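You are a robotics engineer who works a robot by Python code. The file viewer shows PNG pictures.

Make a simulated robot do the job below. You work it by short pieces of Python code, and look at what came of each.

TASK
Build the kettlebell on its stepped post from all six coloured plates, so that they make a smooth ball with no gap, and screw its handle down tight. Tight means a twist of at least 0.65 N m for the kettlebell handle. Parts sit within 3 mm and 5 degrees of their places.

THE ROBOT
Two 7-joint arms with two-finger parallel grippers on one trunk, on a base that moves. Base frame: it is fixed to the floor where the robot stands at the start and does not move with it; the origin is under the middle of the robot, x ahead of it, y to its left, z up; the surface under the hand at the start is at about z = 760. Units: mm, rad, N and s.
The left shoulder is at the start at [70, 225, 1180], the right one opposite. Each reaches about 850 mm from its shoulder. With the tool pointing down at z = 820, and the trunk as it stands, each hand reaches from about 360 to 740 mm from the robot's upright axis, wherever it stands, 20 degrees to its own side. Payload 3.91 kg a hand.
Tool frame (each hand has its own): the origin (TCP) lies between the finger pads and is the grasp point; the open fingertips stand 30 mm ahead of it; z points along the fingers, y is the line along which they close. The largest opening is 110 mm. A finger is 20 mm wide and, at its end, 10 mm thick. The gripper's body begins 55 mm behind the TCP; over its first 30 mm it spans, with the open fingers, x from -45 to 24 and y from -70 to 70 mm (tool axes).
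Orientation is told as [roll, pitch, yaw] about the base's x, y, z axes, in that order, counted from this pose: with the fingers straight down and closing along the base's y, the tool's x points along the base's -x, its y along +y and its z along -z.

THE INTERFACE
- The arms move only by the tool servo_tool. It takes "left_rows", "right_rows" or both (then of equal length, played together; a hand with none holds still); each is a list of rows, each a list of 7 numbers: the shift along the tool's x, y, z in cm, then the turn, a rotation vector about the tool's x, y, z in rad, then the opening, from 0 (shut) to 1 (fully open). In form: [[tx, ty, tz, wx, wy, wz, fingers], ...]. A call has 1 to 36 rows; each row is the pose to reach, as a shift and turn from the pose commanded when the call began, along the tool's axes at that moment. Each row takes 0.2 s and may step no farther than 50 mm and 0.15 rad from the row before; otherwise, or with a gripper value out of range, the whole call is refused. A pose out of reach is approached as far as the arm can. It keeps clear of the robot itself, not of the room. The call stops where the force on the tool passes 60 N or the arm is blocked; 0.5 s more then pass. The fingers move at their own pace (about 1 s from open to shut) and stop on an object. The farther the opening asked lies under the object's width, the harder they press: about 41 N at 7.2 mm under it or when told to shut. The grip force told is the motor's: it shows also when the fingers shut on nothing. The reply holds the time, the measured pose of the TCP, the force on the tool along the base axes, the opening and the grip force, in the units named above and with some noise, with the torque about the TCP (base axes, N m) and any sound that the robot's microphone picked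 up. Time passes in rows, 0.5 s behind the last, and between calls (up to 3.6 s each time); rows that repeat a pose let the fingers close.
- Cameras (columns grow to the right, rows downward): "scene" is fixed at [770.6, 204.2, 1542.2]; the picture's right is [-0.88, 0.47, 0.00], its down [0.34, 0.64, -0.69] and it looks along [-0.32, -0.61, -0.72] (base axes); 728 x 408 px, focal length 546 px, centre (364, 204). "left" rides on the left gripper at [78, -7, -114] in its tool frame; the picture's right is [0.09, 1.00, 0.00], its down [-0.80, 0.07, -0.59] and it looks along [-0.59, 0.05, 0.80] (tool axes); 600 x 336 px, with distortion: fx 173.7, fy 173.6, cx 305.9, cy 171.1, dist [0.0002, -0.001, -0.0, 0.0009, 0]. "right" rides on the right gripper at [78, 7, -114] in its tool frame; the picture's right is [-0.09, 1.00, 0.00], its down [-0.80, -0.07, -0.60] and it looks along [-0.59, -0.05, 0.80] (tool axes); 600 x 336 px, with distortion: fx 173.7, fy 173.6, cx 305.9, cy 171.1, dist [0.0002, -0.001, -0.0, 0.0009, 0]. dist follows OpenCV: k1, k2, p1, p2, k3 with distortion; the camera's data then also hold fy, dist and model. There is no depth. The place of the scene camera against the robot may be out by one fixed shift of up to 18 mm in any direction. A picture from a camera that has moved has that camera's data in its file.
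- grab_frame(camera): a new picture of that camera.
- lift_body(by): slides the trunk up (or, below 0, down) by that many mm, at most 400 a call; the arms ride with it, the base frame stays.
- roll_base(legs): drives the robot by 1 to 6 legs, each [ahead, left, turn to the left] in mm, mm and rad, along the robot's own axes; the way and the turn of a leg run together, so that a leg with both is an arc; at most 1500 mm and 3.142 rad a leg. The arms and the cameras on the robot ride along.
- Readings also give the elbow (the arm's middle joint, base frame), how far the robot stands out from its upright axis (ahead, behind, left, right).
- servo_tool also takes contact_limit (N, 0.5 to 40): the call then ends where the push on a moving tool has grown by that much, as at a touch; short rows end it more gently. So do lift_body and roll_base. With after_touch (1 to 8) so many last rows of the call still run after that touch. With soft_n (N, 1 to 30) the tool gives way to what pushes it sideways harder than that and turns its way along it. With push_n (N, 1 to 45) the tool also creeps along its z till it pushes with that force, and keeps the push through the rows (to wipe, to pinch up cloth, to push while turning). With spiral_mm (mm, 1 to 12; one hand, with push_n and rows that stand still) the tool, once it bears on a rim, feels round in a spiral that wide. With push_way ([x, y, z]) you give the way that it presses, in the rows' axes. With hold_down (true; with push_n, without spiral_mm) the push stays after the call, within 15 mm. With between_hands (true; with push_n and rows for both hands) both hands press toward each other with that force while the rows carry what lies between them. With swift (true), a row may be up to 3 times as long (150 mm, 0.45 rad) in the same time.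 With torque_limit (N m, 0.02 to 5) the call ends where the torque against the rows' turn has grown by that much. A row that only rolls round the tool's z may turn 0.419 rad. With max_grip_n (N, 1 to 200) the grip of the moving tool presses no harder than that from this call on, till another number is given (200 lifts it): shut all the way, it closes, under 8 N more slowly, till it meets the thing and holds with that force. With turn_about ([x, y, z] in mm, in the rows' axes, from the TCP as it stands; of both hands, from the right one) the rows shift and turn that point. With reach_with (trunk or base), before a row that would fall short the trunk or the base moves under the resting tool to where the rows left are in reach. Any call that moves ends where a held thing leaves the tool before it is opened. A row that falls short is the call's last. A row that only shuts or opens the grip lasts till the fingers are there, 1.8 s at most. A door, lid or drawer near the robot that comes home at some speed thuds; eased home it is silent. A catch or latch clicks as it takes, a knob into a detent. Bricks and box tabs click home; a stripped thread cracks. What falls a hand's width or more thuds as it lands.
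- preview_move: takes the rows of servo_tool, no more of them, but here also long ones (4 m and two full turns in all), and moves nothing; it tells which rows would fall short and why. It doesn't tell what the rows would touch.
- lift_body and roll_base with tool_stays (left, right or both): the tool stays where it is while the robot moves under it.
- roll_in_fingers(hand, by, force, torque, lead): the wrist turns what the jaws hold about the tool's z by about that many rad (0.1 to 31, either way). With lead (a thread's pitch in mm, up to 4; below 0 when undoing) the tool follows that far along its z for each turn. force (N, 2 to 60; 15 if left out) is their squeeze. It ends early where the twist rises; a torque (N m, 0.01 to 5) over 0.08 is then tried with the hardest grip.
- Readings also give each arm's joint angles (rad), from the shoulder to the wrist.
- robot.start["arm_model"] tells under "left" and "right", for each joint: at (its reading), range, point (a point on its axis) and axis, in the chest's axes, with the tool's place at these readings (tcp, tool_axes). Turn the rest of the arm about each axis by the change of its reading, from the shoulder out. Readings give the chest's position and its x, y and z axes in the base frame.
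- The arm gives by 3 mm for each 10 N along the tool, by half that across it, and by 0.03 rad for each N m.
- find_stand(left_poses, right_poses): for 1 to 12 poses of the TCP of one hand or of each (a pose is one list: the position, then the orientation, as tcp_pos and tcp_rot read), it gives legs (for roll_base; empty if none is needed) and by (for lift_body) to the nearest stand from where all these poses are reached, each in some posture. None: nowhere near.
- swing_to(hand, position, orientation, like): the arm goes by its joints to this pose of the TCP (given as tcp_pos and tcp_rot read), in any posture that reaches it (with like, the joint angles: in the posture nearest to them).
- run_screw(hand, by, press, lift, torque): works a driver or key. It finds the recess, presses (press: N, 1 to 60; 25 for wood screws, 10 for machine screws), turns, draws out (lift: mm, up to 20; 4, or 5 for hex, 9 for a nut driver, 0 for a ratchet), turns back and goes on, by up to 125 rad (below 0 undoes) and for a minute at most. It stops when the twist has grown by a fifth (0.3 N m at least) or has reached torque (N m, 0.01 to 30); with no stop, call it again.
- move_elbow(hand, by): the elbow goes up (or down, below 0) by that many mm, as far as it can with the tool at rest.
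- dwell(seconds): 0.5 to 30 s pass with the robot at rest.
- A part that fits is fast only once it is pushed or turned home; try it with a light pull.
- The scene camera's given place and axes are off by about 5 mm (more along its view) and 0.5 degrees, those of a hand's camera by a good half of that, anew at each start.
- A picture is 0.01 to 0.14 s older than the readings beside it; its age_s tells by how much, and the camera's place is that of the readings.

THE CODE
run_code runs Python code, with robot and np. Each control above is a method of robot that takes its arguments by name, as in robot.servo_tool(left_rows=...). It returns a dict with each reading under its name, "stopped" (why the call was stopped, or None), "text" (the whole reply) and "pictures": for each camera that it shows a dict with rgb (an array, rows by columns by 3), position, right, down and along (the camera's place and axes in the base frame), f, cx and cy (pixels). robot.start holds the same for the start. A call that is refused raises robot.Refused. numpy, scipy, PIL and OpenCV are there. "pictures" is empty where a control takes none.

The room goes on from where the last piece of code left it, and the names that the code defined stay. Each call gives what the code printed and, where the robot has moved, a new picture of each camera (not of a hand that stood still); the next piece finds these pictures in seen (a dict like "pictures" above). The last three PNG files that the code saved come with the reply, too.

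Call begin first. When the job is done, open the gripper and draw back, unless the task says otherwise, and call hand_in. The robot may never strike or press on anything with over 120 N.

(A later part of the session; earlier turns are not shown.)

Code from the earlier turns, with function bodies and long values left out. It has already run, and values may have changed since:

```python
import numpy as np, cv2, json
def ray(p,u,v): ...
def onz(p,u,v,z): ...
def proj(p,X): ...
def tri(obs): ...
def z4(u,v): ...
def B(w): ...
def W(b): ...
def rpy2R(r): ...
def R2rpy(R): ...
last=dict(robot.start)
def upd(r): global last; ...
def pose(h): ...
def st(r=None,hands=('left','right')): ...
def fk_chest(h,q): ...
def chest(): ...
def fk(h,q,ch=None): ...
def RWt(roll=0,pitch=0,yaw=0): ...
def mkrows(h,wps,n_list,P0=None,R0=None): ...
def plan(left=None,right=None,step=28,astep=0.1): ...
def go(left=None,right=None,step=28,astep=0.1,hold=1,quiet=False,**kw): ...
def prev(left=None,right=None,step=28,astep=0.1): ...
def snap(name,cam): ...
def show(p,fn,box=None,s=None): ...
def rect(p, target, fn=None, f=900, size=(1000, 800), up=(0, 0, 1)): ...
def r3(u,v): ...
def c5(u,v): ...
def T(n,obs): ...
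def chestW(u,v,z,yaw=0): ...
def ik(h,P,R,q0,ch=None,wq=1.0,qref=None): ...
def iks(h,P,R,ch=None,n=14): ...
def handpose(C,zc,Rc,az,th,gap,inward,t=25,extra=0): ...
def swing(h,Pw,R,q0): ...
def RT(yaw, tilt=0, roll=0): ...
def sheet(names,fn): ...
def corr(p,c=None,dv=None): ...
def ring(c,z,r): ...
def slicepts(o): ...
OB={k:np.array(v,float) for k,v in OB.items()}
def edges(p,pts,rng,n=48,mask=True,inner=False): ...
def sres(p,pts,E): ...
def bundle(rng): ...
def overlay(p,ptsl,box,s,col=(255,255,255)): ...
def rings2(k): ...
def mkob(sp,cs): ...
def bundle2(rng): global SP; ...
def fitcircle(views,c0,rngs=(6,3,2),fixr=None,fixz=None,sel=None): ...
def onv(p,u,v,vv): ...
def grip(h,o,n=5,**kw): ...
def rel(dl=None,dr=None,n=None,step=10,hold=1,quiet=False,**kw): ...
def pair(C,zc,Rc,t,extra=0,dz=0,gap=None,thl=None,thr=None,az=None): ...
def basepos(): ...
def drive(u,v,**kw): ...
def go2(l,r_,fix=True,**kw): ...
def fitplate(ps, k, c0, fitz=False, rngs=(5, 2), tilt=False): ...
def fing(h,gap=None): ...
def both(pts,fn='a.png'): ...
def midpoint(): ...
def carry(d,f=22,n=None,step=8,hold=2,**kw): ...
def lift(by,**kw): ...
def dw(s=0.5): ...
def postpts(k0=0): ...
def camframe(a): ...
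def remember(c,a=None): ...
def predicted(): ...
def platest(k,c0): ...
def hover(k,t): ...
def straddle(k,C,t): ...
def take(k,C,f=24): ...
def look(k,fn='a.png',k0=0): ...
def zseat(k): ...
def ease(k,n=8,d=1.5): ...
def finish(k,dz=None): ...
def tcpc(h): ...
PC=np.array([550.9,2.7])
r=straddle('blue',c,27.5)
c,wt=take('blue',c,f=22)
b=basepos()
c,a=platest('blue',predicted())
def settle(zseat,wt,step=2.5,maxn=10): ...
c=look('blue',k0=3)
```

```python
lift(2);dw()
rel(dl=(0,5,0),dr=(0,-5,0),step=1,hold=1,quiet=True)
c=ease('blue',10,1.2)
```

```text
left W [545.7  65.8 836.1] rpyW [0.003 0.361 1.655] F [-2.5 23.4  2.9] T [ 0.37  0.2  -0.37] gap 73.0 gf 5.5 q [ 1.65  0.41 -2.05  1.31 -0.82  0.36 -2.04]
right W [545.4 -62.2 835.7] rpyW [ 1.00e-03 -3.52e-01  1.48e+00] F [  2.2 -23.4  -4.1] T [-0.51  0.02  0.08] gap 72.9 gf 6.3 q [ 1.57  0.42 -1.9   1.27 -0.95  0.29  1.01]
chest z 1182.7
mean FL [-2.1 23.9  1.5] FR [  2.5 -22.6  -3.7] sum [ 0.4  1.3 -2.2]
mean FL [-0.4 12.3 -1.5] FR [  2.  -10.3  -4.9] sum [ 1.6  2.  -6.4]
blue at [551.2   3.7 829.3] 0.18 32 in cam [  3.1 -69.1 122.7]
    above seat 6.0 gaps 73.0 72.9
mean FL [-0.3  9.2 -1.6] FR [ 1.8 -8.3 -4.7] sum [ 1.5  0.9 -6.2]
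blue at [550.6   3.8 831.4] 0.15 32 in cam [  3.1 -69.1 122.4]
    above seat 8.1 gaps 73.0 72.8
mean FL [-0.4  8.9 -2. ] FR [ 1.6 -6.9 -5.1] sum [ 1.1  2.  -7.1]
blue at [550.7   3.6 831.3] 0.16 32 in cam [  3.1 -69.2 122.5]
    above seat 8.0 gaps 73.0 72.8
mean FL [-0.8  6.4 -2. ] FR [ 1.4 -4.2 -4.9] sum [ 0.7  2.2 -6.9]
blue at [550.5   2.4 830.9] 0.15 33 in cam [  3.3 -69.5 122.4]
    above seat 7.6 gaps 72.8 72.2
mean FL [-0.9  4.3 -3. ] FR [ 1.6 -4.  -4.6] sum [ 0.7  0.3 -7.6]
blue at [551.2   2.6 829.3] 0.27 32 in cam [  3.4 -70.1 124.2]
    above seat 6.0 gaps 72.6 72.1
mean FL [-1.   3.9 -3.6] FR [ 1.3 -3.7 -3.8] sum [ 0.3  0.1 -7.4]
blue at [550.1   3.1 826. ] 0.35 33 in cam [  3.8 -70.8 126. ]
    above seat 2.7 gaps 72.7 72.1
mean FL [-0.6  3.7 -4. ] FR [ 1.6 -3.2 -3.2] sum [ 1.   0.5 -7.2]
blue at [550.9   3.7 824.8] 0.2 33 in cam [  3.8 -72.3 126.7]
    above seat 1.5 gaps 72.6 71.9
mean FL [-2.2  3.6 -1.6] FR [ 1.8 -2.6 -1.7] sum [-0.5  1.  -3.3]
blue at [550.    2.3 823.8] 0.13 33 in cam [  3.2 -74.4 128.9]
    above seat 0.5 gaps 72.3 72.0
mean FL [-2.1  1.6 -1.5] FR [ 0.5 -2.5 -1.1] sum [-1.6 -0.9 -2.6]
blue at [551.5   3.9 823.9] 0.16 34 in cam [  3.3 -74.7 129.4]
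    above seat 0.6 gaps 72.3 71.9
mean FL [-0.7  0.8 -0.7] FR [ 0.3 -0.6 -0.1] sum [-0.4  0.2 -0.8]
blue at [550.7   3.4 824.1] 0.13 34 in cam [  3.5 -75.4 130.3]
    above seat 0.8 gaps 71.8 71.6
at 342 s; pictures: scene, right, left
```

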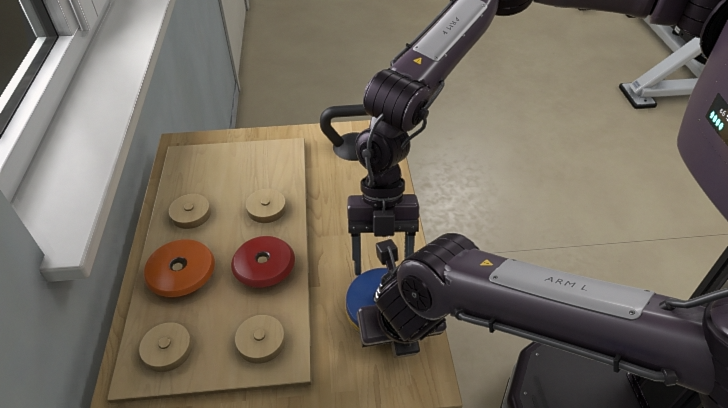

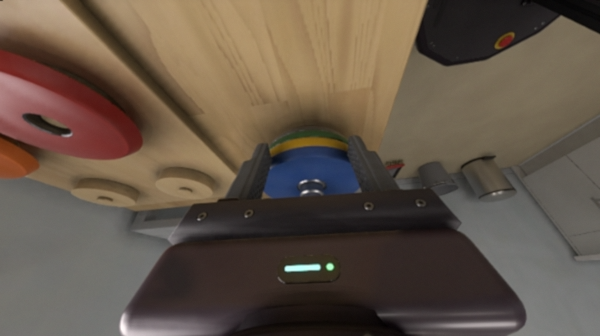

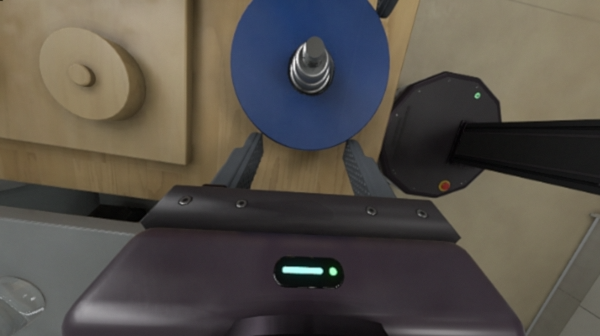

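```python
c=finish('blue')
drive(150,-116);lift(1105-last['chest position'][2]) if pose('left')[0][2]-(last['chest position'][2]-1105)>850 else print('no lift',last['chest position'])
```

```text
left W [547.4  75.6 837.7] rpyW [-0.003  0.389  1.651] F [ 0.3  0.  -0.3] T [-0.02 -0.01  0.01] gap 71.7 gf 0.1 q [ 1.65  0.45 -2.05  1.33 -0.8   0.37 -2.06]
right W [545.8 -72.4 840.5] rpyW [ 0.002 -0.385  1.491] F [ 1.  -0.6 -0.1] T [-0.   -0.02 -0.03] gap 71.6 gf 0.1 q [ 1.56  0.46 -1.89  1.29 -0.94  0.3   0.98]
mean FL [-0.1  0.6  0. ] FR [-0.3  0.1  0. ] sum [-0.3  0.7  0.1]
left W [545.1  84.4 837.4] rpyW [-0.003  0.389  1.651] F [ 0.4  0.5 -0.3] T [ 0.02 -0.01 -0.01] gap 71.7 gf 0.0 q [ 1.66  0.47 -2.06  1.34 -0.8   0.37 -2.07]
right W [545.4 -80.3 838.7] rpyW [ 0.002 -0.386  1.495] F [-0.7 -0.3 -0.8] T [ 0.04 -0.02 -0.02] gap 71.6 gf 0.1 q [ 1.56  0.48 -1.89  1.3  -0.94  0.31  0.96]
mean FL [-0.1  0.   0. ] FR [-0.2  0.1  0.3] sum [-0.3  0.1  0.3]
blue at [549.9   3.7 823.8] 0.24 29 in cam [  5.4 -88.8 127.2]
above seat 0.5
left W [544.1  84.5 863.9] rpyW [-0.003  0.389  1.651] F [-0.8  0.5  0.5] T [-0.    0.01  0.01] gap 71.7 gf 0.1 q [ 1.7   0.49 -2.04  1.38 -0.84  0.39 -2.06]
right W [547.3 -81.9 864.2] rpyW [ 1.00e-03 -3.87e-01  1.49e+00] F [0.3 0.4 0. ] T [ 0.01 -0.01 -0.01] gap 71.6 gf 0.0 q [ 1.61  0.5  -1.87  1.33 -0.98  0.32  0.98]
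left W [546.9  83.6 915.3] rpyW [-0.004  0.39   1.654] F [-0.2 -0.5 -1.6] T [0.03 0.01 0.  ] gap 71.7 gf 0.2 q [ 1.8   0.51 -2.    1.42 -0.92  0.44 -2.04]
right W [546.4 -81.3 915.5] rpyW [ 1.00e-03 -3.86e-01  1.49e+00] F [-0.2 -0.2  0. ] T [ 0.02 -0.03 -0.01] gap 71.6 gf 0.1 q [ 1.71  0.52 -1.86  1.38 -1.05  0.37  1.02]
blue at [551.7   3.6 824.8] 0.12 48 in cam [   4.  -107.   203.3]
left W [732.5 -36.6 915.2] rpyW [-1.00e-03  3.89e-01  1.65e+00] F [ 0.6 -0.1  0. ] T [0.03 0.02 0.02] gap 71.7 gf 0.1 q [ 1.8   0.51 -2.    1.42 -0.92  0.44 -2.03]
right W [ 730.1 -201.6  915. ] rpyW [ 0.002 -0.385  1.488] F [ 0.1 -0.8  0.3] T [0.02 0.01 0.04] gap 71.6 gf 0.1 q [ 1.71  0.52 -1.86  1.38 -1.05  0.37  1.02]
base [ 1.53747e+02 -1.16292e+02 -6.00000e-03] chest z 1182.2
no lift [104.4, -169.9, 1182.2]
at 349 s; pictures: scene, right, left, a.png
```

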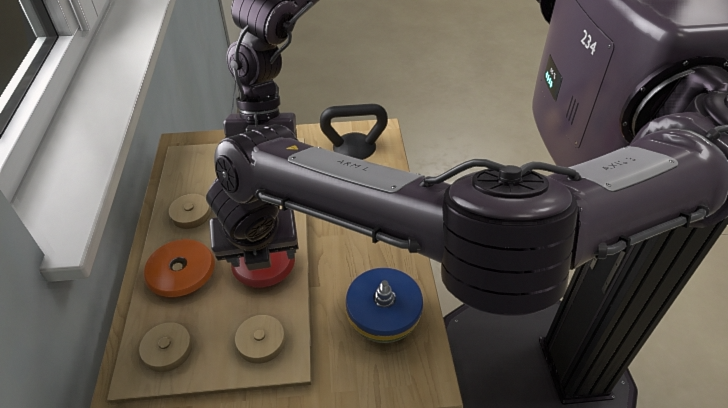

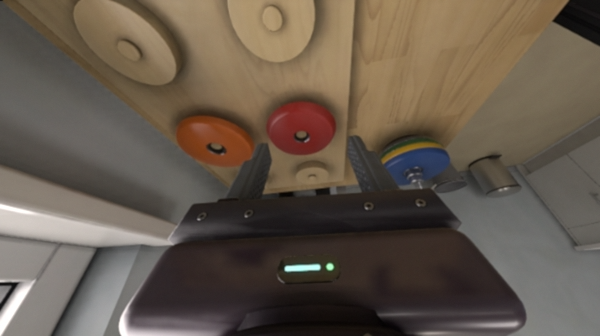

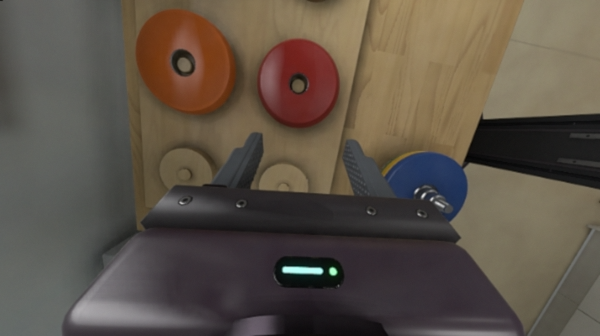

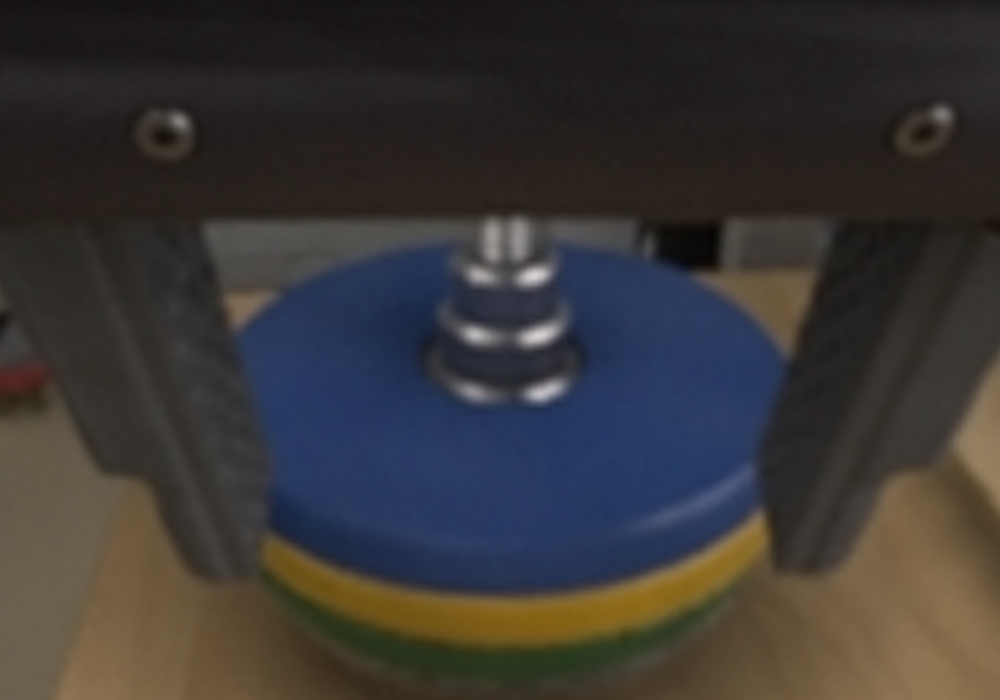

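```python
rel(dl=(0,0,50),dr=(0,0,50),step=20);lift(-80)
drive(195,-116)
assert basepos()[0]<205
c=hover('orange',28)
r=straddle('orange',c,28)
assert not r.get('stopped')
c,wt=take('orange',c,f=20)
```

```text
left W [733.3 -36.9 966.8] rpyW [-0.003  0.387  1.65 ] F [-0.1 -0.4 -0.4] T [ 0.02 -0.02 -0.04] gap 71.7 gf 0.0 q [ 1.89  0.52 -1.97  1.44 -1.    0.5  -2.02]
right W [ 729.4 -201.4  964.3] rpyW [ 0.002 -0.385  1.488] F [-0.4  0.3  0.4] T [0.   0.   0.02] gap 71.6 gf 0.0 q [ 1.79  0.53 -1.81  1.4  -1.14  0.42  1.04]
left W [733.2 -35.5 886.3] rpyW [-0.005  0.389  1.651] F [-1.  -1.1 -0.3] T [-0.02  0.01 -0.02] gap 71.7 gf 0.1 q [ 1.9   0.52 -1.98  1.44 -1.    0.5  -2.02]
right W [ 729.5 -201.9  886.8] rpyW [ 0.002 -0.385  1.488] F [ 0.1  0.2 -0.1] T [ 0.02 -0.01 -0.01] gap 71.6 gf 0.1 q [ 1.8   0.52 -1.83  1.4  -1.13  0.43  1.04]
chest z 1101.4
left W [773.8 -36.7 886.5] rpyW [-0.003  0.387  1.65 ] F [-0.2  0.3  1. ] T [-0.01 -0.03  0.  ] gap 71.7 gf 0.0 q [ 1.9   0.52 -1.98  1.44 -1.    0.5  -2.02]
right W [ 770.  -201.6  885.7] rpyW [ 0.002 -0.385  1.488] F [-0.2 -0.4  0.2] T [-0.    0.03 -0.02] gap 71.6 gf 0.1 q [ 1.8   0.52 -1.83  1.4  -1.13  0.43  1.04]
base [ 1.99891e+02 -1.17408e+02 -1.10000e-02] chest z 1101.2
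left W [886.8 -38.5 857.1] rpyW [-0.003  0.388  1.647] F [-0.5  0.1 -0.8] T [-0.01  0.02  0.01] gap 71.7 gf 0.1 q [ 1.74  0.07 -2.24  0.61 -0.92  0.9  -2.22]
right W [ 886.6 -193.7  857.9] rpyW [ 0.002 -0.385  1.488] F [ 0.  -0.9 -1.2] T [ 0.01 -0.02  0.  ] gap 71.6 gf 0.1 q [ 1.68 -0.03 -2.22  0.42 -1.04  0.94  0.79]
  >> ["left joints allow a turn about the tool's z of: [1.222, -5.411]", "right joints allow a turn about the tool's z of: [2.269, -4.363]"]
orange at [ 892.5 -116.3  804.3] 0.16 46 in cam [  3.4 -94.9 167.6]
(array([ 892.81785179, -117.65228159,  801.8       ]), 0.95, 46)
left W [886.1 -43.8 811.6] rpyW [0.006 0.379 1.653] F [-0.1  0.7  0. ] T [ 0.02 -0.01  0.02] gap 71.7 gf 0.1 q [ 1.65  0.03 -2.27  0.54 -0.85  0.9  -2.2 ]
right W [ 887.6 -192.3  810. ] rpyW [ 0.004 -0.385  1.488] F [-0.3  0.4  0.5] T [ 0.    0.   -0.01] gap 71.6 gf 0.0 q [ 1.58 -0.05 -2.26  0.36 -0.94  0.95  0.83]
  >> ["left joints allow a turn about the tool's z of: [1.222, -5.411]", "right joints allow a turn about the tool's z of: [2.094, -4.363]"]
err [-1.3 -1.   0.1] [ 0.1  0.2 -1.5]
left tcp by camera [885.8 -45.2 811.8]
right tcp by camera [ 889.  -191.5  809.7]
left W [886.4 -53.4 810.3] rpyW [0.006 0.379 1.653] F [-0.5  0.1  0.3] T [ 0.03 -0.01  0.  ] gap 71.7 gf 0.1 q [ 1.63  0.   -2.29  0.51 -0.84  0.92 -2.18]
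right W [ 888.6 -182.2  809.1] rpyW [ 0.004 -0.385  1.488] F [ 0.1 -1.1  0.7] T [-0.01 -0.   -0.02] gap 71.6 gf 0.1 q [ 1.58 -0.08 -2.29  0.34 -0.92  0.96  0.86]
left W [889.9 -54.8 808.9] rpyW [0.002 0.355 1.659] F [ 0.  19.1 -2.3] T [ 0.44  0.04 -0.13] gap 72.9 gf 4.4 q [ 1.63 -0.03 -2.33  0.48 -0.84  0.93 -2.16]
right W [ 889.7 -180.4  809.5] rpyW [ 0.002 -0.364  1.488] F [ -1.  -20.   -2.4] T [-0.41  0.04  0.19] gap 72.5 gf 3.1 q [ 1.58 -0.1  -2.33  0.32 -0.9   0.98  0.9 ]
orange at [ 894.5 -116.5  804.9] 0.31 35 in cam [  2.8 -68.  122.9]
left W [888.  -55.  819.2] rpyW [0.003 0.354 1.661] F [ 1.5 20.3 -4. ] T [ 0.48  0.   -0.01] gap 73.3 gf 5.5 q [ 1.66 -0.   -2.31  0.54 -0.83  0.9  -2.14]
right W [ 888.1 -181.3  817.3] rpyW [ 0.004 -0.359  1.487] F [ -1.4 -19.7  -4.3] T [-0.42  0.02  0.26] gap 72.5 gf 2.7 q [ 1.59 -0.09 -2.31  0.35 -0.92  0.96  0.89]
chest z 1109.0
mean FL [ 1.3 19.1 -4.3] FR [ -1.5 -19.3  -4.2] sum [-0.2 -0.2 -8.5]
orange at [ 894.  -117.6  812.6] 0.3 34 in cam [  2.9 -68.  122.8]
at 363 s; pictures: scene, right, left
```

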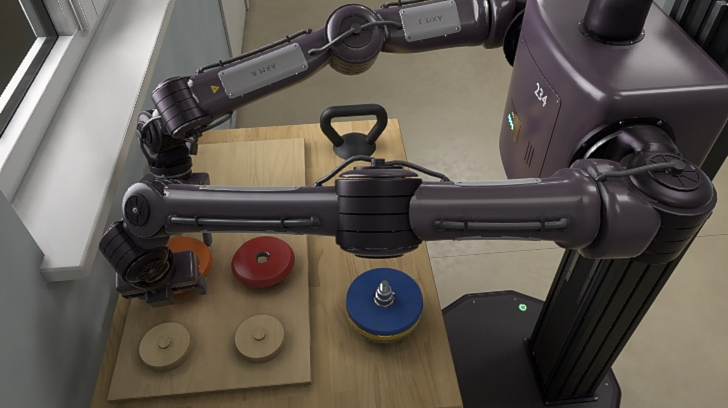

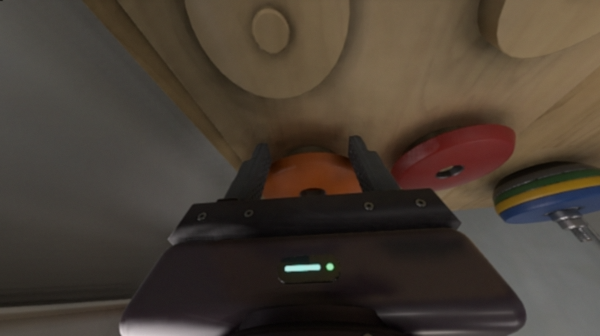

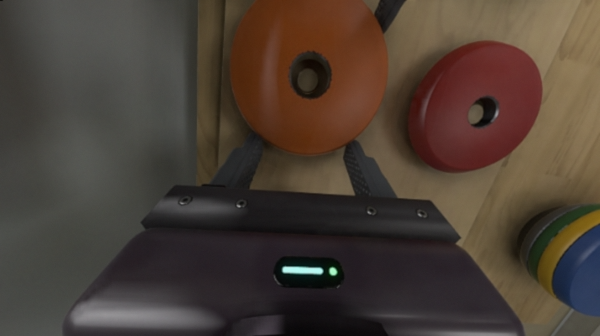

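```python
# refit orange's radii with its known height on the rack
def refit(k,scale):
    OB[k][3:5]*=scale
refit('orange',1+2.4/150)
c,a=platest('orange',predicted());remember(c,a)
lift(903-c[2]);dw();c=predicted()
b=basepos();drive(b[0]+680-c[0],b[1]+PC[1]-c[1]);dw()
c,a=platest('orange',predicted());remember(c,a)
carry((PC[0]-c[0]+3.5,PC[1]-c[1],0),f=20,step=10);dw();c=predicted();print(c)
carry((PC[0]-c[0],PC[1]-c[1],-12),f=20,step=4)
c=look('orange',k0=4)
```

```text
orange at [ 894.  -118.2  810.4] 0.32 35 in cam [  3.  -69.2 124.8]
left W [889.5 -53.9 909.7] rpyW [0.003 0.354 1.663] F [ 2.4 20.3 -3.7] T [ 0.47  0.03 -0.01] gap 73.4 gf 5.8 q [ 1.64 -0.01 -2.3   0.52 -0.84  0.9  -2.15]
right W [ 889.2 -180.7  908.8] rpyW [ 0.006 -0.359  1.487] F [ -1.2 -19.8  -3.9] T [-0.45  0.03  0.23] gap 72.3 gf 3.7 q [ 1.58 -0.09 -2.31  0.34 -0.92  0.96  0.88]
chest z 1204.1
mean FL [ 1.7 19.3 -4.1] FR [ -1.7 -20.2  -4.2] sum [ 0.  -0.9 -8.3]
left W [670.6  66.7 912.6] rpyW [0.002 0.354 1.661] F [ 2.8 19.4 -4.5] T [ 0.47 -0.06  0.  ] gap 73.4 gf 5.4 q [ 1.65 -0.   -2.3   0.52 -0.85  0.89 -2.15]
right W [669.7 -59.8 910.6] rpyW [ 0.006 -0.359  1.487] F [ -1.9 -19.7  -3.7] T [-0.42  0.04  0.27] gap 72.4 gf 3.9 q [ 1.58 -0.09 -2.32  0.34 -0.92  0.96  0.88]
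base [-2.3447e+01  3.8130e+00 -1.2000e-02] chest z 1202.7
mean FL [ 1.4 19.3 -4.3] FR [ -1.1 -19.6  -4.3] sum [ 0.3 -0.3 -8.6]
orange at [676.2   2.4 903. ] 0.15 33 in cam [  2.9 -68.7 124.6]
left W [546.5  65.4 909.1] rpyW [0.006 0.351 1.661] F [-0.6 20.3 -3.9] T [ 0.47 -0.01 -0.09] gap 73.3 gf 6.1 q [ 1.75  0.46 -2.01  1.42 -0.92  0.37 -1.99]
right W [545.3 -59.9 905.8] rpyW [ 0.008 -0.356  1.481] F [ -0.5 -20.4  -4.5] T [-0.44  0.06  0.05] gap 72.4 gf 4.4 q [ 1.59  0.47 -1.75  1.35 -1.11  0.26  1.01]
mean FL [ 0.2 20.3 -4.1] FR [ -0.3 -20.3  -4.5] sum [-0.1  0.  -8.6]
[551.18279511   3.83065423 900.76628781]
left W [545.5  64.5 898.1] rpyW [0.006 0.351 1.661] F [ 0.9 20.9 -4.2] T [ 0.49  0.02 -0.01] gap 73.3 gf 5.9 q [ 1.73  0.45 -2.01  1.41 -0.9   0.36 -1.99]
right W [546.2 -61.8 896. ] rpyW [ 0.006 -0.355  1.481] F [ -0.5 -20.5  -4.6] T [-0.44  0.08  0.05] gap 72.8 gf 4.3 q [ 1.57  0.47 -1.76  1.34 -1.09  0.24  1.  ]
mean FL [ 0.2 20.4 -4.4] FR [ -0.5 -20.6  -4.2] sum [-0.4 -0.2 -8.6]
orange at [550.1   2.2 888.8] 0.18 34 in cam [  3.1 -68.6 124.6]
offset from post [-0.8 -0.5] top z 888.8
at 381 s; pictures: scene, right, left, a.png
```

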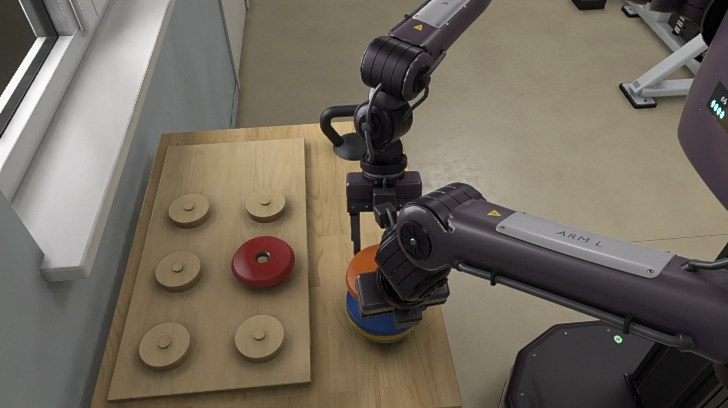

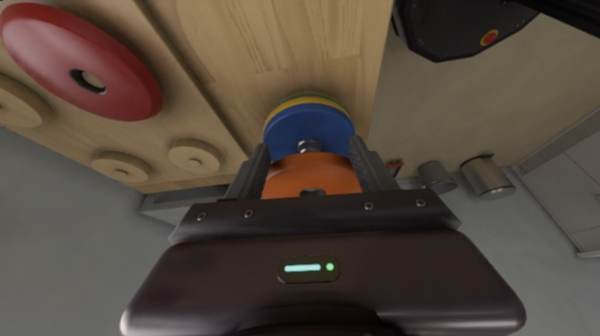

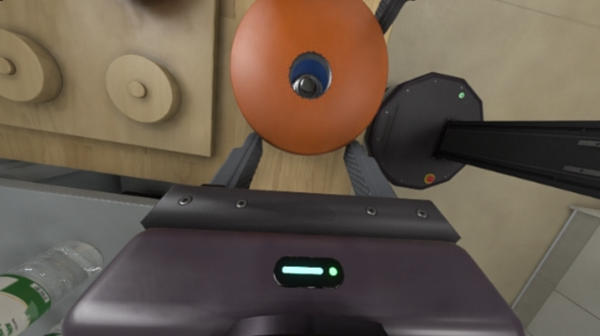

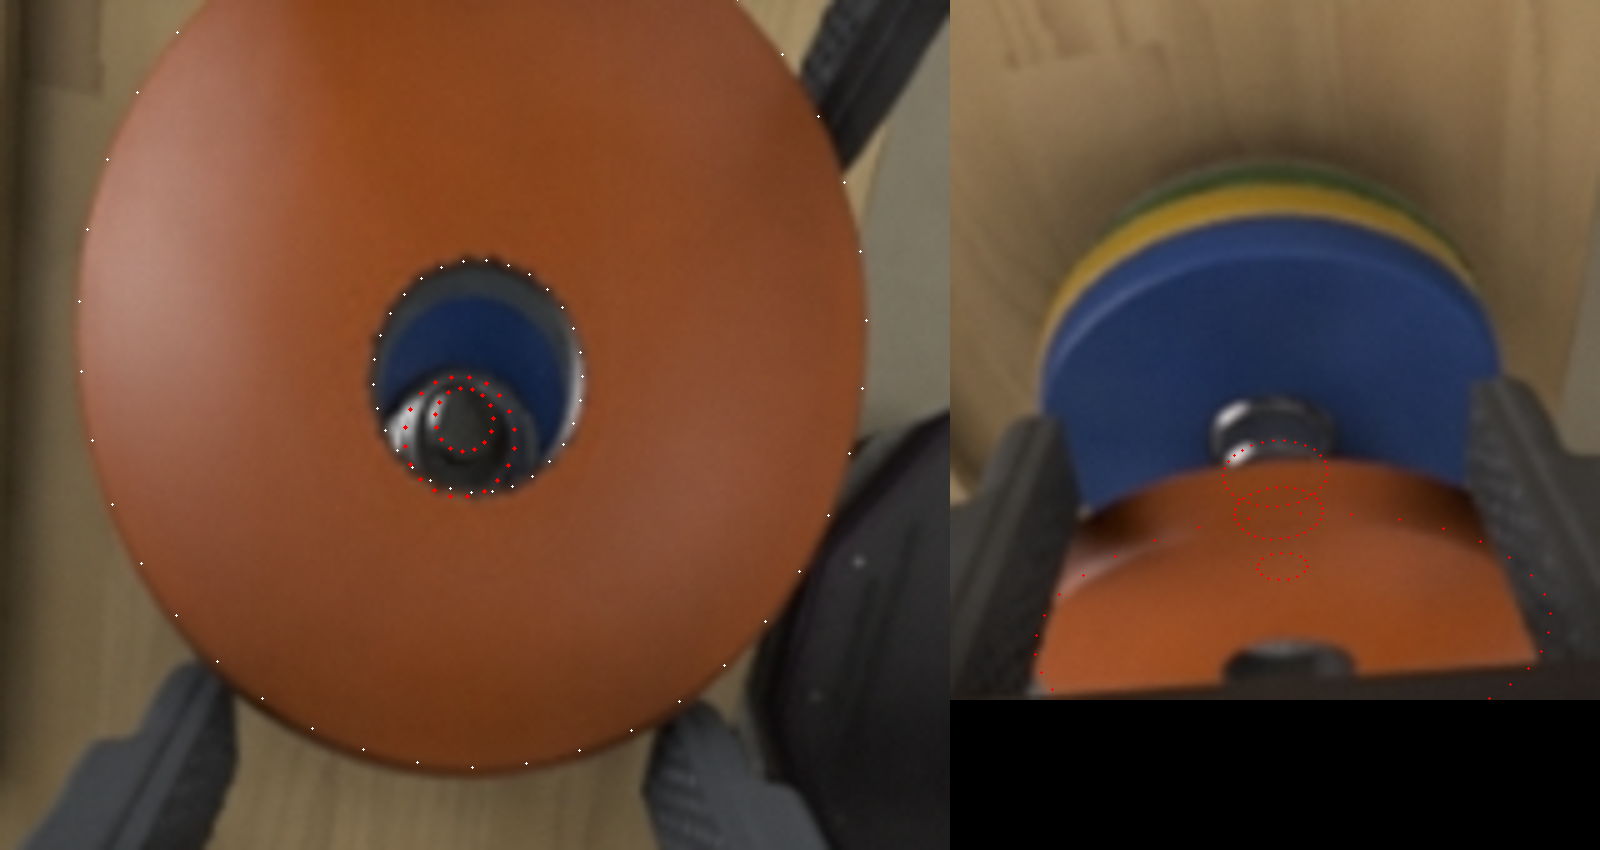

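```python
carry((0.8,0.3,-10),f=20,step=4);dw();c=predicted()
lift(zseat('orange')+16-c[2])
c=look('orange',k0=4)
```

```text
left W [545.8  64.7 887.6] rpyW [0.007 0.351 1.661] F [-0.  19.4 -3.5] T [ 0.49  0.01 -0.06] gap 73.3 gf 6.0 q [ 1.71  0.44 -2.02  1.4  -0.88  0.35 -2.  ]
right W [547.1 -60.8 885.4] rpyW [ 0.007 -0.355  1.484] F [ -0.5 -19.9  -4.3] T [-0.47  0.04  0.05] gap 72.8 gf 4.1 q [ 1.56  0.46 -1.77  1.33 -1.08  0.24  0.99]
mean FL [-0.1 19.8 -4. ] FR [ -0.2 -20.2  -4.7] sum [-0.2 -0.4 -8.7]
left W [546.8  65.6 860.5] rpyW [0.004 0.351 1.661] F [-0.2 19.7 -4. ] T [ 0.47  0.04 -0.08] gap 73.3 gf 6.0 q [ 1.71  0.44 -2.02  1.39 -0.88  0.35 -2.  ]
right W [546.9 -60.7 859. ] rpyW [ 0.007 -0.356  1.48 ] F [  0.7 -19.2  -4. ] T [-0.4   0.06  0.09] gap 72.8 gf 5.0 q [ 1.55  0.46 -1.77  1.32 -1.07  0.24  0.99]
chest z 1177.5
mean FL [-0.1 19.4 -3.7] FR [ -0.2 -19.9  -4.4] sum [-0.3 -0.5 -8.1]
orange at [551.5   1.7 851. ] 0.24 32 in cam [  3.  -68.7 124.8]
offset from post [ 0.6 -1. ] top z 851.0
at 384 s; pictures: scene, right, left, a.png
```

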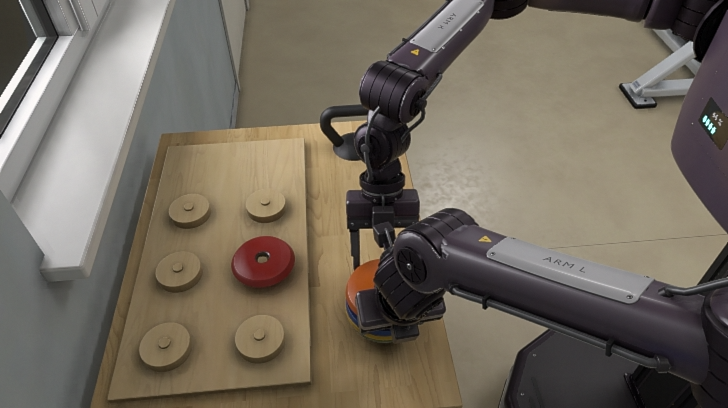

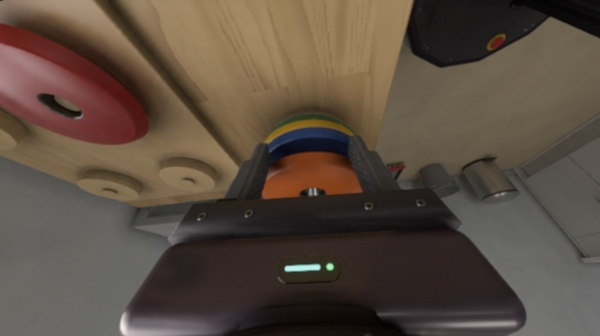

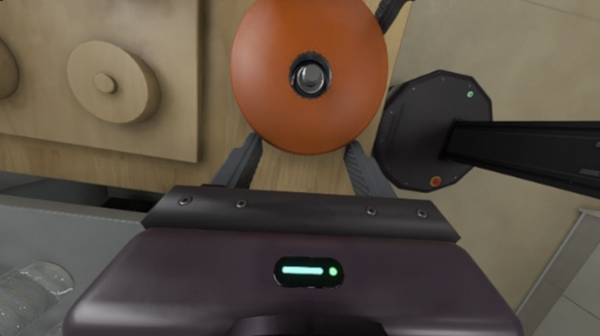

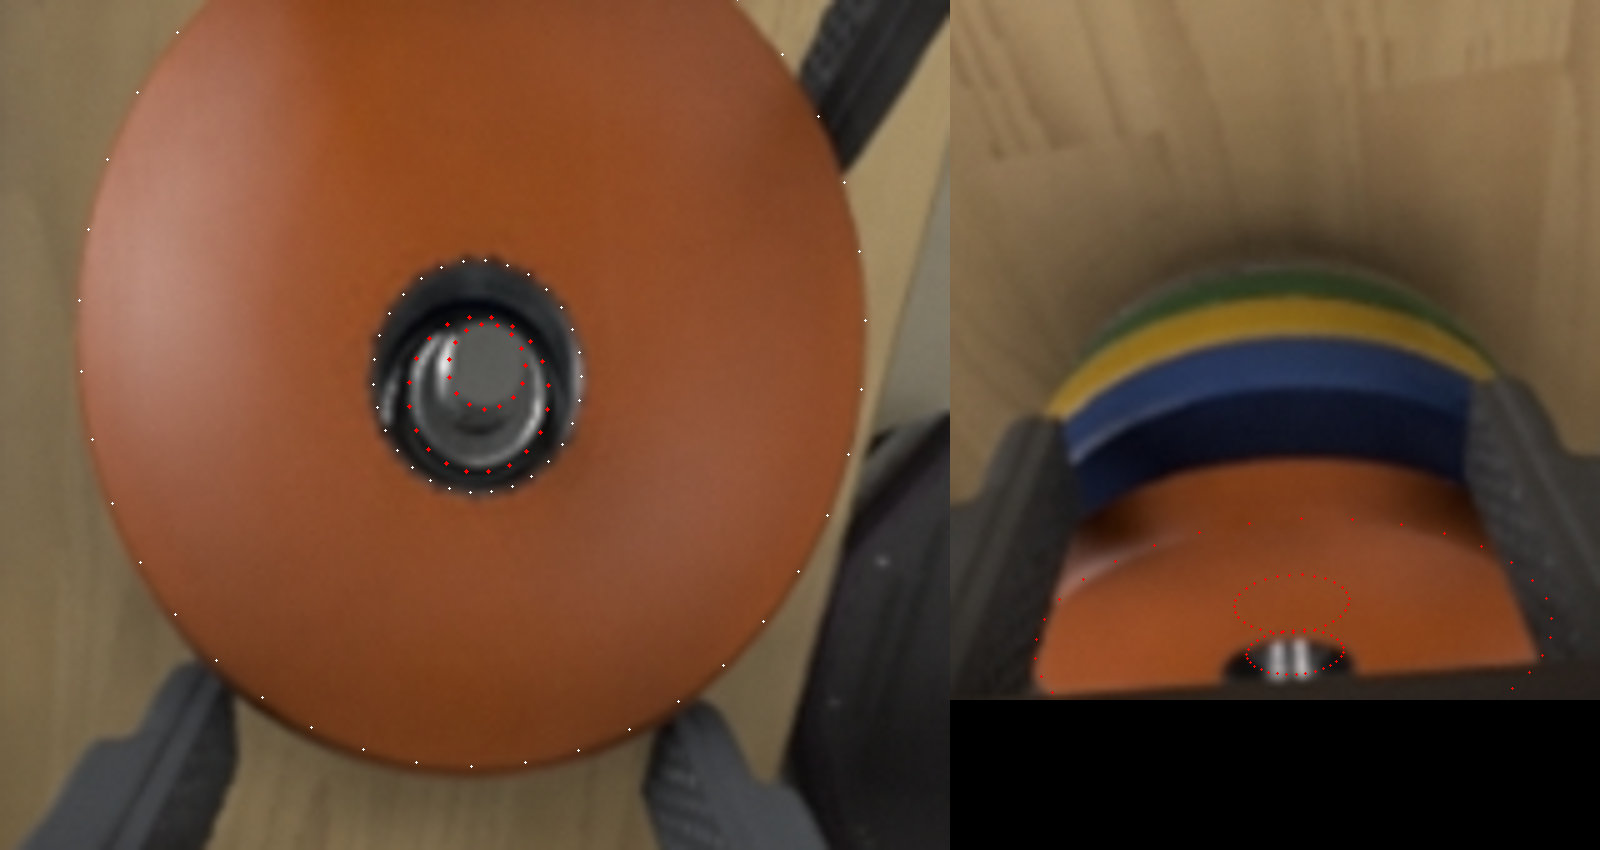

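```python
carry((-0.4,0.5,-2),f=20,step=1)
settle(zseat('orange'),wt)
c,a=platest('orange',predicted());print('above seat',c[2]-zseat('orange'))
if c[2]-zseat('orange')<8.5:
    rel(dl=(0,5,0),dr=(0,-5,0),step=1,hold=1,quiet=True)
    c=ease('orange',10,1.2)
```

```text
left W [546.5  66.4 857.6] rpyW [0.004 0.351 1.661] F [-0.4 21.  -5.1] T [ 0.45  0.01 -0.08] gap 73.3 gf 6.0 q [ 1.7   0.44 -2.02  1.39 -0.88  0.35 -2.  ]
right W [546.6 -58.7 857. ] rpyW [ 0.007 -0.354  1.48 ] F [ -0.4 -20.3  -3.9] T [-0.46  0.04  0.02] gap 72.8 gf 4.5 q [ 1.54  0.46 -1.77  1.32 -1.07  0.23  0.99]
mean FL [-0.2 20.4 -4. ] FR [ -0.5 -20.   -4.6] sum [-0.7  0.4 -8.6]
   plate [0.7 1. ] above seat 10.8
mean FL [ 0.2 20.6 -4.7] FR [ -0.3 -20.4  -4.2] sum [-0.1  0.2 -8.9]
   plate [0.7 0.5] above seat 8.3
mean FL [-0.  19.5 -4.6] FR [ -0.1 -19.8  -4.3] sum [-0.2 -0.3 -8.8]
   plate [-0.2 -0.2] above seat 6.6
mean FL [ 0.7 19.1 -4.2] FR [ -0.5 -20.4  -1.5] sum [ 0.2 -1.3 -5.8]
   plate [1.1 0.3] above seat 3.9
mean FL [ 0.6 20.  -1. ] FR [ -1.5 -20.7   3. ] sum [-1.  -0.7  2. ]
   plate [0.8 0.8] above seat 3.7
orange at [551.6   3.  840.7] 0.28 35 in cam [  3.2 -68.8 123.6]
above seat 4.852217274503687
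mean FL [-0.2  9.4 -2.6] FR [ 1.1 -9.7  0.5] sum [ 0.9 -0.3 -2.1]
orange at [551.1   2.6 840. ] 0.14 33 in cam [  3.1 -69.1 124. ]
    above seat 4.2 gaps 73.3 72.9
mean FL [ 0.8  6.4 -3.4] FR [-1.  -6.   0.6] sum [-0.2  0.3 -2.8]
orange at [549.4   1.9 839.2] 0.2 34 in cam [  3.1 -69.4 124.2]
    above seat 3.4 gaps 73.4 72.8
mean FL [ 1.8  5.4 -3.4] FR [-0.9 -4.7  0.2] sum [ 0.9  0.7 -3.3]
orange at [550.9   2.8 839.7] 0.21 33 in cam [  3.1 -69.6 124.3]
    above seat 3.9 gaps 73.0 72.8
mean FL [ 2.4  3.4 -3.1] FR [-1.  -4.2  0.4] sum [ 1.3 -0.8 -2.7]
orange at [550.8   2.9 839.7] 0.21 32 in cam [  3.1 -69.8 124.4]
    above seat 3.9 gaps 72.6 72.7
mean FL [ 0.2  3.8 -3.3] FR [ 0.6 -3.9 -0.6] sum [ 0.9 -0.1 -3.8]
orange at [549.8   3.  835.7] 0.12 35 in cam [  3.7 -72.4 126.4]
    above seat -0.1 gaps 72.5 72.0
mean FL [0.6 2.5 0.2] FR [ 0.3 -3.6 -0.7] sum [ 0.9 -1.1 -0.4]
orange at [550.3   2.  833.7] 0.26 31 in cam [  2.9 -73.5 131.5]
    above seat -2.1 gaps 72.4 71.8
mean FL [-2.1  1.2  0.2] FR [-0.  -2.4 -0.3] sum [-2.1 -1.2 -0.1]
orange at [550.4   2.9 833.7] 0.19 29 in cam [  3.2 -73.7 132.1]
    above seat -2.1 gaps 72.3 71.5
mean FL [-0.   0.4  0. ] FR [-0.4 -1.5 -0.3] sum [-0.4 -1.1 -0.2]
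orange at [550.2   3.4 834.2] 0.23 28 in cam [  4.2 -74.6 132.5]
    above seat -1.6 gaps 72.2 71.5
mean FL [-0.1  0.5 -0.3] FR [-0.9 -0.9  0.3] sum [-0.9 -0.3  0. ]
orange at [550.2   1.6 833.6] 0.22 29 in cam [  4.5 -75.2 131.5]
    above seat -2.2 gaps 72.2 71.9
at 404 s; pictures: scene, right, left
```

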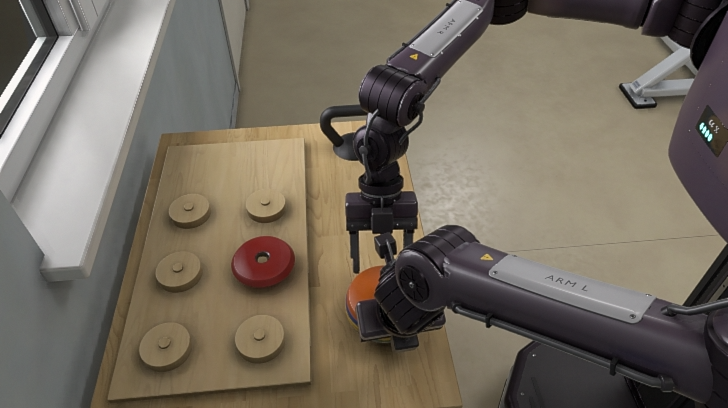

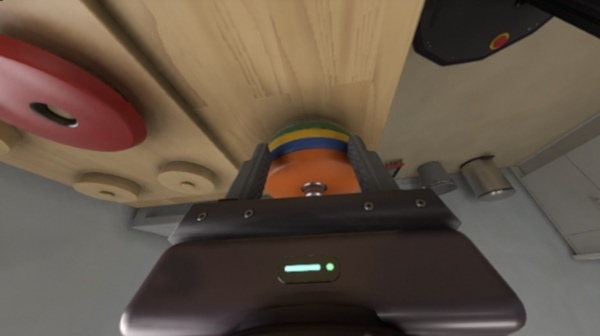

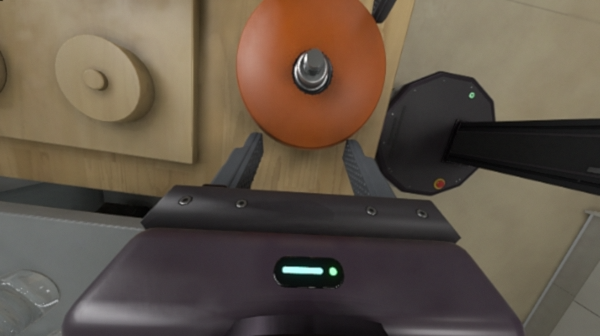

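```python
c=finish('orange',dz=925-pose('left')[0][2])
drive(172,-117)
c=hover('red',27.5)
c,a=platest('red',c)
r=straddle('red',c,27.5)
assert not r.get('stopped')
c,wt=take('red',c,f=19)
```

```text
left W [547.1  74.2 848.2] rpyW [0.003 0.38  1.65 ] F [-0.1  1.   0.5] T [ 0.01 -0.01  0.01] gap 72.2 gf 0.0 q [ 1.7   0.48 -2.03  1.4  -0.85  0.37 -2.03]
right W [548.4 -68.7 847.2] rpyW [ 0.    -0.384  1.491] F [0.2 1.3 0.2] T [0.   0.02 0.04] gap 71.7 gf 0.1 q [ 1.54  0.49 -1.76  1.33 -1.06  0.26  0.96]
mean FL [ 0.3  0.3 -0.4] FR [-0.1  0.   0.2] sum [ 0.2  0.4 -0.2]
left W [546.6  84.4 849.1] rpyW [0.003 0.38  1.65 ] F [-0.4  0.2 -0.2] T [-0.02  0.01  0.03] gap 72.2 gf 0.1 q [ 1.71  0.5  -2.03  1.41 -0.86  0.37 -2.05]
right W [546.6 -79.  845.9] rpyW [ 0.004 -0.385  1.493] F [-1.   0.4 -0.6] T [-0.   -0.04 -0.02] gap 71.7 gf 0.0 q [ 1.54  0.52 -1.76  1.33 -1.06  0.26  0.94]
mean FL [-0.   0.1  0. ] FR [ 0.1 -0.2  0.1] sum [ 0.1 -0.1  0.1]
orange at [549.7   2.1 833.6] 0.16 25 in cam [  6.5 -89.  128.3]
above seat -2.2
left W [545.9  83.3 874.5] rpyW [0.003 0.38  1.65 ] F [-0.3 -0.3  0.1] T [ 0.01 -0.02  0.02] gap 72.2 gf 0.0 q [ 1.76  0.52 -2.01  1.44 -0.9   0.39 -2.03]
right W [547.9 -79.8 871.6] rpyW [ 0.003 -0.383  1.491] F [-0.8 -0.4 -0.3] T [0.01 0.   0.02] gap 71.7 gf 0.0 q [ 1.58  0.53 -1.74  1.36 -1.1   0.27  0.95]
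left W [548.1  85.5 926. ] rpyW [0.003 0.38  1.65 ] F [-0.8 -0.7  0.2] T [-0.03  0.02 -0.01] gap 72.2 gf 0.0 q [ 1.85  0.53 -1.98  1.46 -0.98  0.45 -2.01]
right W [549.7 -78.5 924.3] rpyW [ 0.003 -0.383  1.491] F [ 0.2 -0.7 -0.3] T [ 0.02 -0.    0.05] gap 71.7 gf 0.0 q [ 1.66  0.54 -1.69  1.38 -1.2   0.31  0.98]
orange at [550.9   1.  831.7] 0.17 47 in cam [   4.2 -109.8  205.3]
left W [745.3 -36.2 926.4] rpyW [0.003 0.38  1.648] F [-0.1  0.7 -0.3] T [0.   0.   0.02] gap 72.2 gf 0.0 q [ 1.85  0.53 -1.98  1.47 -0.98  0.45 -2.01]
right W [ 746.1 -197.8  924. ] rpyW [ 0.004 -0.383  1.49 ] F [-0.3 -0.1 -0.3] T [-0.03 -0.03  0.07] gap 71.7 gf 0.0 q [ 1.66  0.54 -1.69  1.38 -1.19  0.31  0.98]
base [ 1.76422e+02 -1.13280e+02 -1.10000e-02] chest z 1166.3
left W [747.7 -44.5 854.9] rpyW [0.003 0.38  1.648] F [ 0.7 -1.  -1. ] T [0. 0. 0.] gap 72.2 gf 0.1 q [ 1.71  0.48 -2.01  1.4  -0.87  0.37 -2.03]
right W [ 744.4 -187.6  855.3] rpyW [ 0.004 -0.383  1.49 ] F [ 0.3 -0.3  0. ] T [ 0.02 -0.01  0.01] gap 71.7 gf 0.0 q [ 1.54  0.5  -1.72  1.34 -1.09  0.24  0.95]
  >> ["left joints allow a turn about the tool's z of: [1.222, -5.411]", "right joints allow a turn about the tool's z of: [2.269, -4.363]"]
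red at [ 748.3 -116.1  803.1] 0.08 48 in cam [  4.6 -88.3 166.6]
(array([ 748.30031251, -116.55103551,  801.8       ]), 0.39, 48)
red at [ 748.3 -116.1  803.1] 0.09 48 in cam [  4.6 -88.3 166.6]
left W [740.6 -45.7 811. ] rpyW [1.000e-03 3.890e-01 1.655e+00] F [-0.4 -1.  -0.3] T [ 0.05  0.   -0.05] gap 72.2 gf 0.2 q [ 1.62  0.48 -2.03  1.38 -0.8   0.32 -2.05]
right W [ 745.2 -186.3  811.3] rpyW [-0.005 -0.383  1.492] F [0.5 0.4 0. ] T [-0.02  0.02 -0.01] gap 71.7 gf 0.0 q [ 1.46  0.48 -1.74  1.29 -1.02  0.2   0.91]
  >> ["left joints allow a turn about the tool's z of: [1.222, -5.411]", "right joints allow a turn about the tool's z of: [2.443, -4.363]"]
err [-2.7  1.1 -0.1] [ 1.9 -1.   0.2]
left tcp by camera [740.2 -45.9 810.2]
right tcp by camera [ 744.7 -185.3  811.9]
left W [741.2 -54.3 810.7] rpyW [1.000e-03 3.860e-01 1.653e+00] F [ 0.1  0.1 -0.2] T [-0.   -0.02  0.03] gap 72.2 gf 0.1 q [ 1.62  0.46 -2.02  1.38 -0.8   0.31 -2.04]
right W [ 744.7 -176.6  811.8] rpyW [-0.003 -0.383  1.495] F [-0.5 -0.8  0. ] T [ 0.02  0.04 -0.02] gap 71.7 gf 0.5 q [ 1.45  0.46 -1.74  1.28 -1.02  0.19  0.92]
left W [742.6 -56.8 810.8] rpyW [-0.002  0.364  1.666] F [ 1.3 19.   0.7] T [ 0.4  -0.02  0.1 ] gap 73.0 gf 4.0 q [ 1.62  0.43 -2.02  1.36 -0.82  0.3  -2.02]
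right W [ 743.6 -175.5  810.6] rpyW [ 0.    -0.358  1.487] F [ -2.1 -20.3  -1.2] T [-0.42  0.05  0.23] gap 72.3 gf 4.2 q [ 1.46  0.44 -1.74  1.27 -1.04  0.18  0.93]
red at [ 748.2 -115.1  803.3] 0.1 42 in cam [  1.6 -64.  125. ]
left W [742.4 -58.5 818. ] rpyW [1.000e-03 3.600e-01 1.666e+00] F [ 2.1 17.7 -3.7] T [ 0.42 -0.02  0.1 ] gap 73.0 gf 3.6 q [ 1.63  0.43 -2.03  1.36 -0.82  0.3  -2.01]
right W [ 744.  -173.9  818. ] rpyW [ 0.    -0.354  1.487] F [ -2.5 -17.6  -2.9] T [-0.47  0.06  0.16] gap 72.3 gf 3.9 q [ 1.46  0.43 -1.74  1.27 -1.04  0.18  0.94]
chest z 1173.2
mean FL [ 2.2 18.4 -3.4] FR [ -2.1 -19.   -3.5] sum [ 0.1 -0.5 -6.8]
red at [ 747.7 -114.5  811.4] 0.09 43 in cam [  1.7 -63.9 125. ]
at 421 s; pictures: scene, right, left, a.png
```

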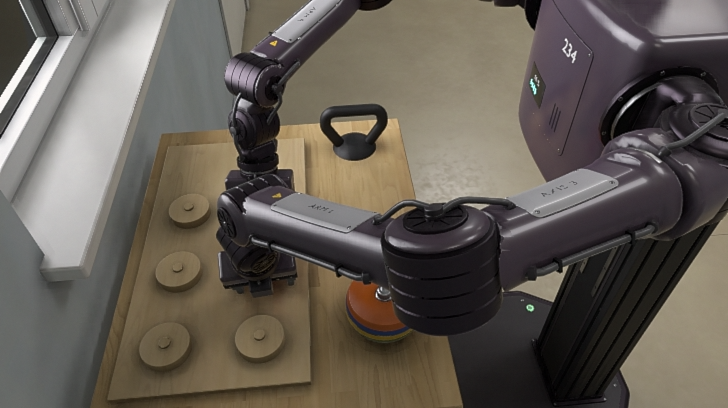

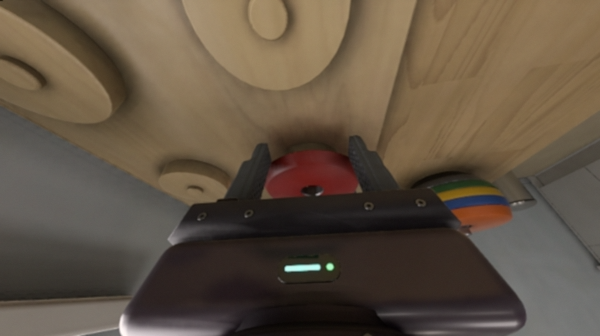

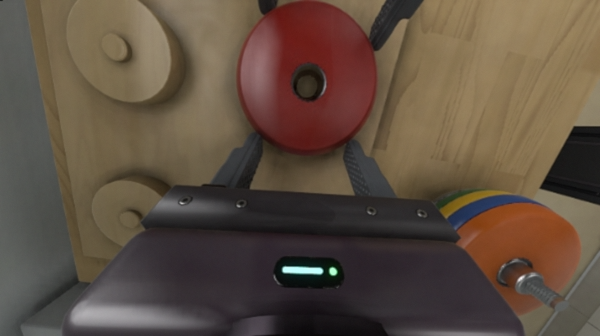

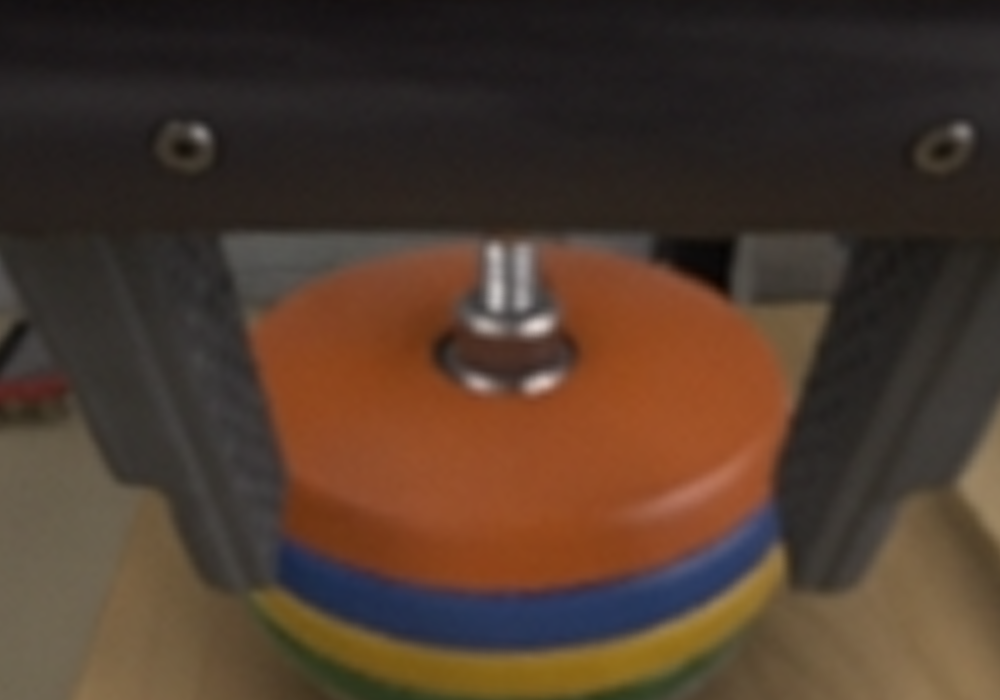

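```python
lift(905-c[2]);dw();c=predicted()
b=basepos();drive(b[0]+PC[0]-c[0],b[1]+PC[1]-c[1]);dw()
c,a=platest('red',predicted());remember(c,a)
carry((PC[0]-c[0],PC[1]-c[1],-10),f=19,step=3)
c=look('red',k0=5)
```

```text
left W [742.6 -57.1 911.8] rpyW [1.000e-03 3.600e-01 1.666e+00] F [ 1.6 18.2 -3.4] T [ 0.47 -0.06  0.12] gap 73.0 gf 4.2 q [ 1.62  0.43 -2.02  1.36 -0.82  0.3  -2.02]
right W [ 743.4 -172.9  910.3] rpyW [ 0.    -0.355  1.487] F [ -2.2 -18.1  -4. ] T [-0.44  0.04  0.12] gap 72.3 gf 3.9 q [ 1.45  0.43 -1.74  1.27 -1.04  0.17  0.93]
chest z 1269.7
mean FL [ 1.8 18.9 -3.5] FR [ -1.9 -18.7  -3.6] sum [-0.1  0.2 -7.1]
left W [545.5  57.9 910.5] rpyW [0.    0.363 1.664] F [ 1.8 17.5 -3.9] T [ 0.44 -0.01  0.08] gap 73.0 gf 4.4 q [ 1.62  0.43 -2.02  1.36 -0.82  0.3  -2.02]
right W [546.9 -58.9 910.6] rpyW [ 0.    -0.358  1.484] F [ -1.6 -18.8  -3.9] T [-0.4   0.05  0.15] gap 72.3 gf 4.2 q [ 1.45  0.43 -1.74  1.27 -1.04  0.17  0.93]
base [-2.0635e+01  6.1690e+00 -1.3000e-02] chest z 1270.2
mean FL [ 2.2 17.9 -3.5] FR [ -2.3 -18.4  -3.6] sum [-0.1 -0.5 -7.1]
red at [551.4  -1.5 905.5] 0.06 43 in cam [  1.7 -63.9 124.9]
left W [545.4  61.2 901.9] rpyW [-1.000e-03  3.590e-01  1.667e+00] F [ 1.9 19.1 -3.3] T [ 0.44 -0.02  0.07] gap 73.0 gf 4.4 q [ 1.6   0.43 -2.03  1.35 -0.81  0.29 -2.03]
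right W [547.1 -53.9 901.8] rpyW [-1.000e-03 -3.540e-01  1.486e+00] F [ -2.2 -19.7  -4.4] T [-0.43  0.05  0.18] gap 72.4 gf 4.5 q [ 1.43  0.42 -1.74  1.25 -1.03  0.16  0.93]
mean FL [ 2.  19.  -3.4] FR [ -2.  -19.4  -3.6] sum [-0.  -0.3 -6.9]
red at [551.2   3.2 895.2] 0.06 42 in cam [  1.7 -63.8 124.8]
offset from post [0.3 0.5] top z 895.2
at 434 s; pictures: scene, right, left, a.png
```

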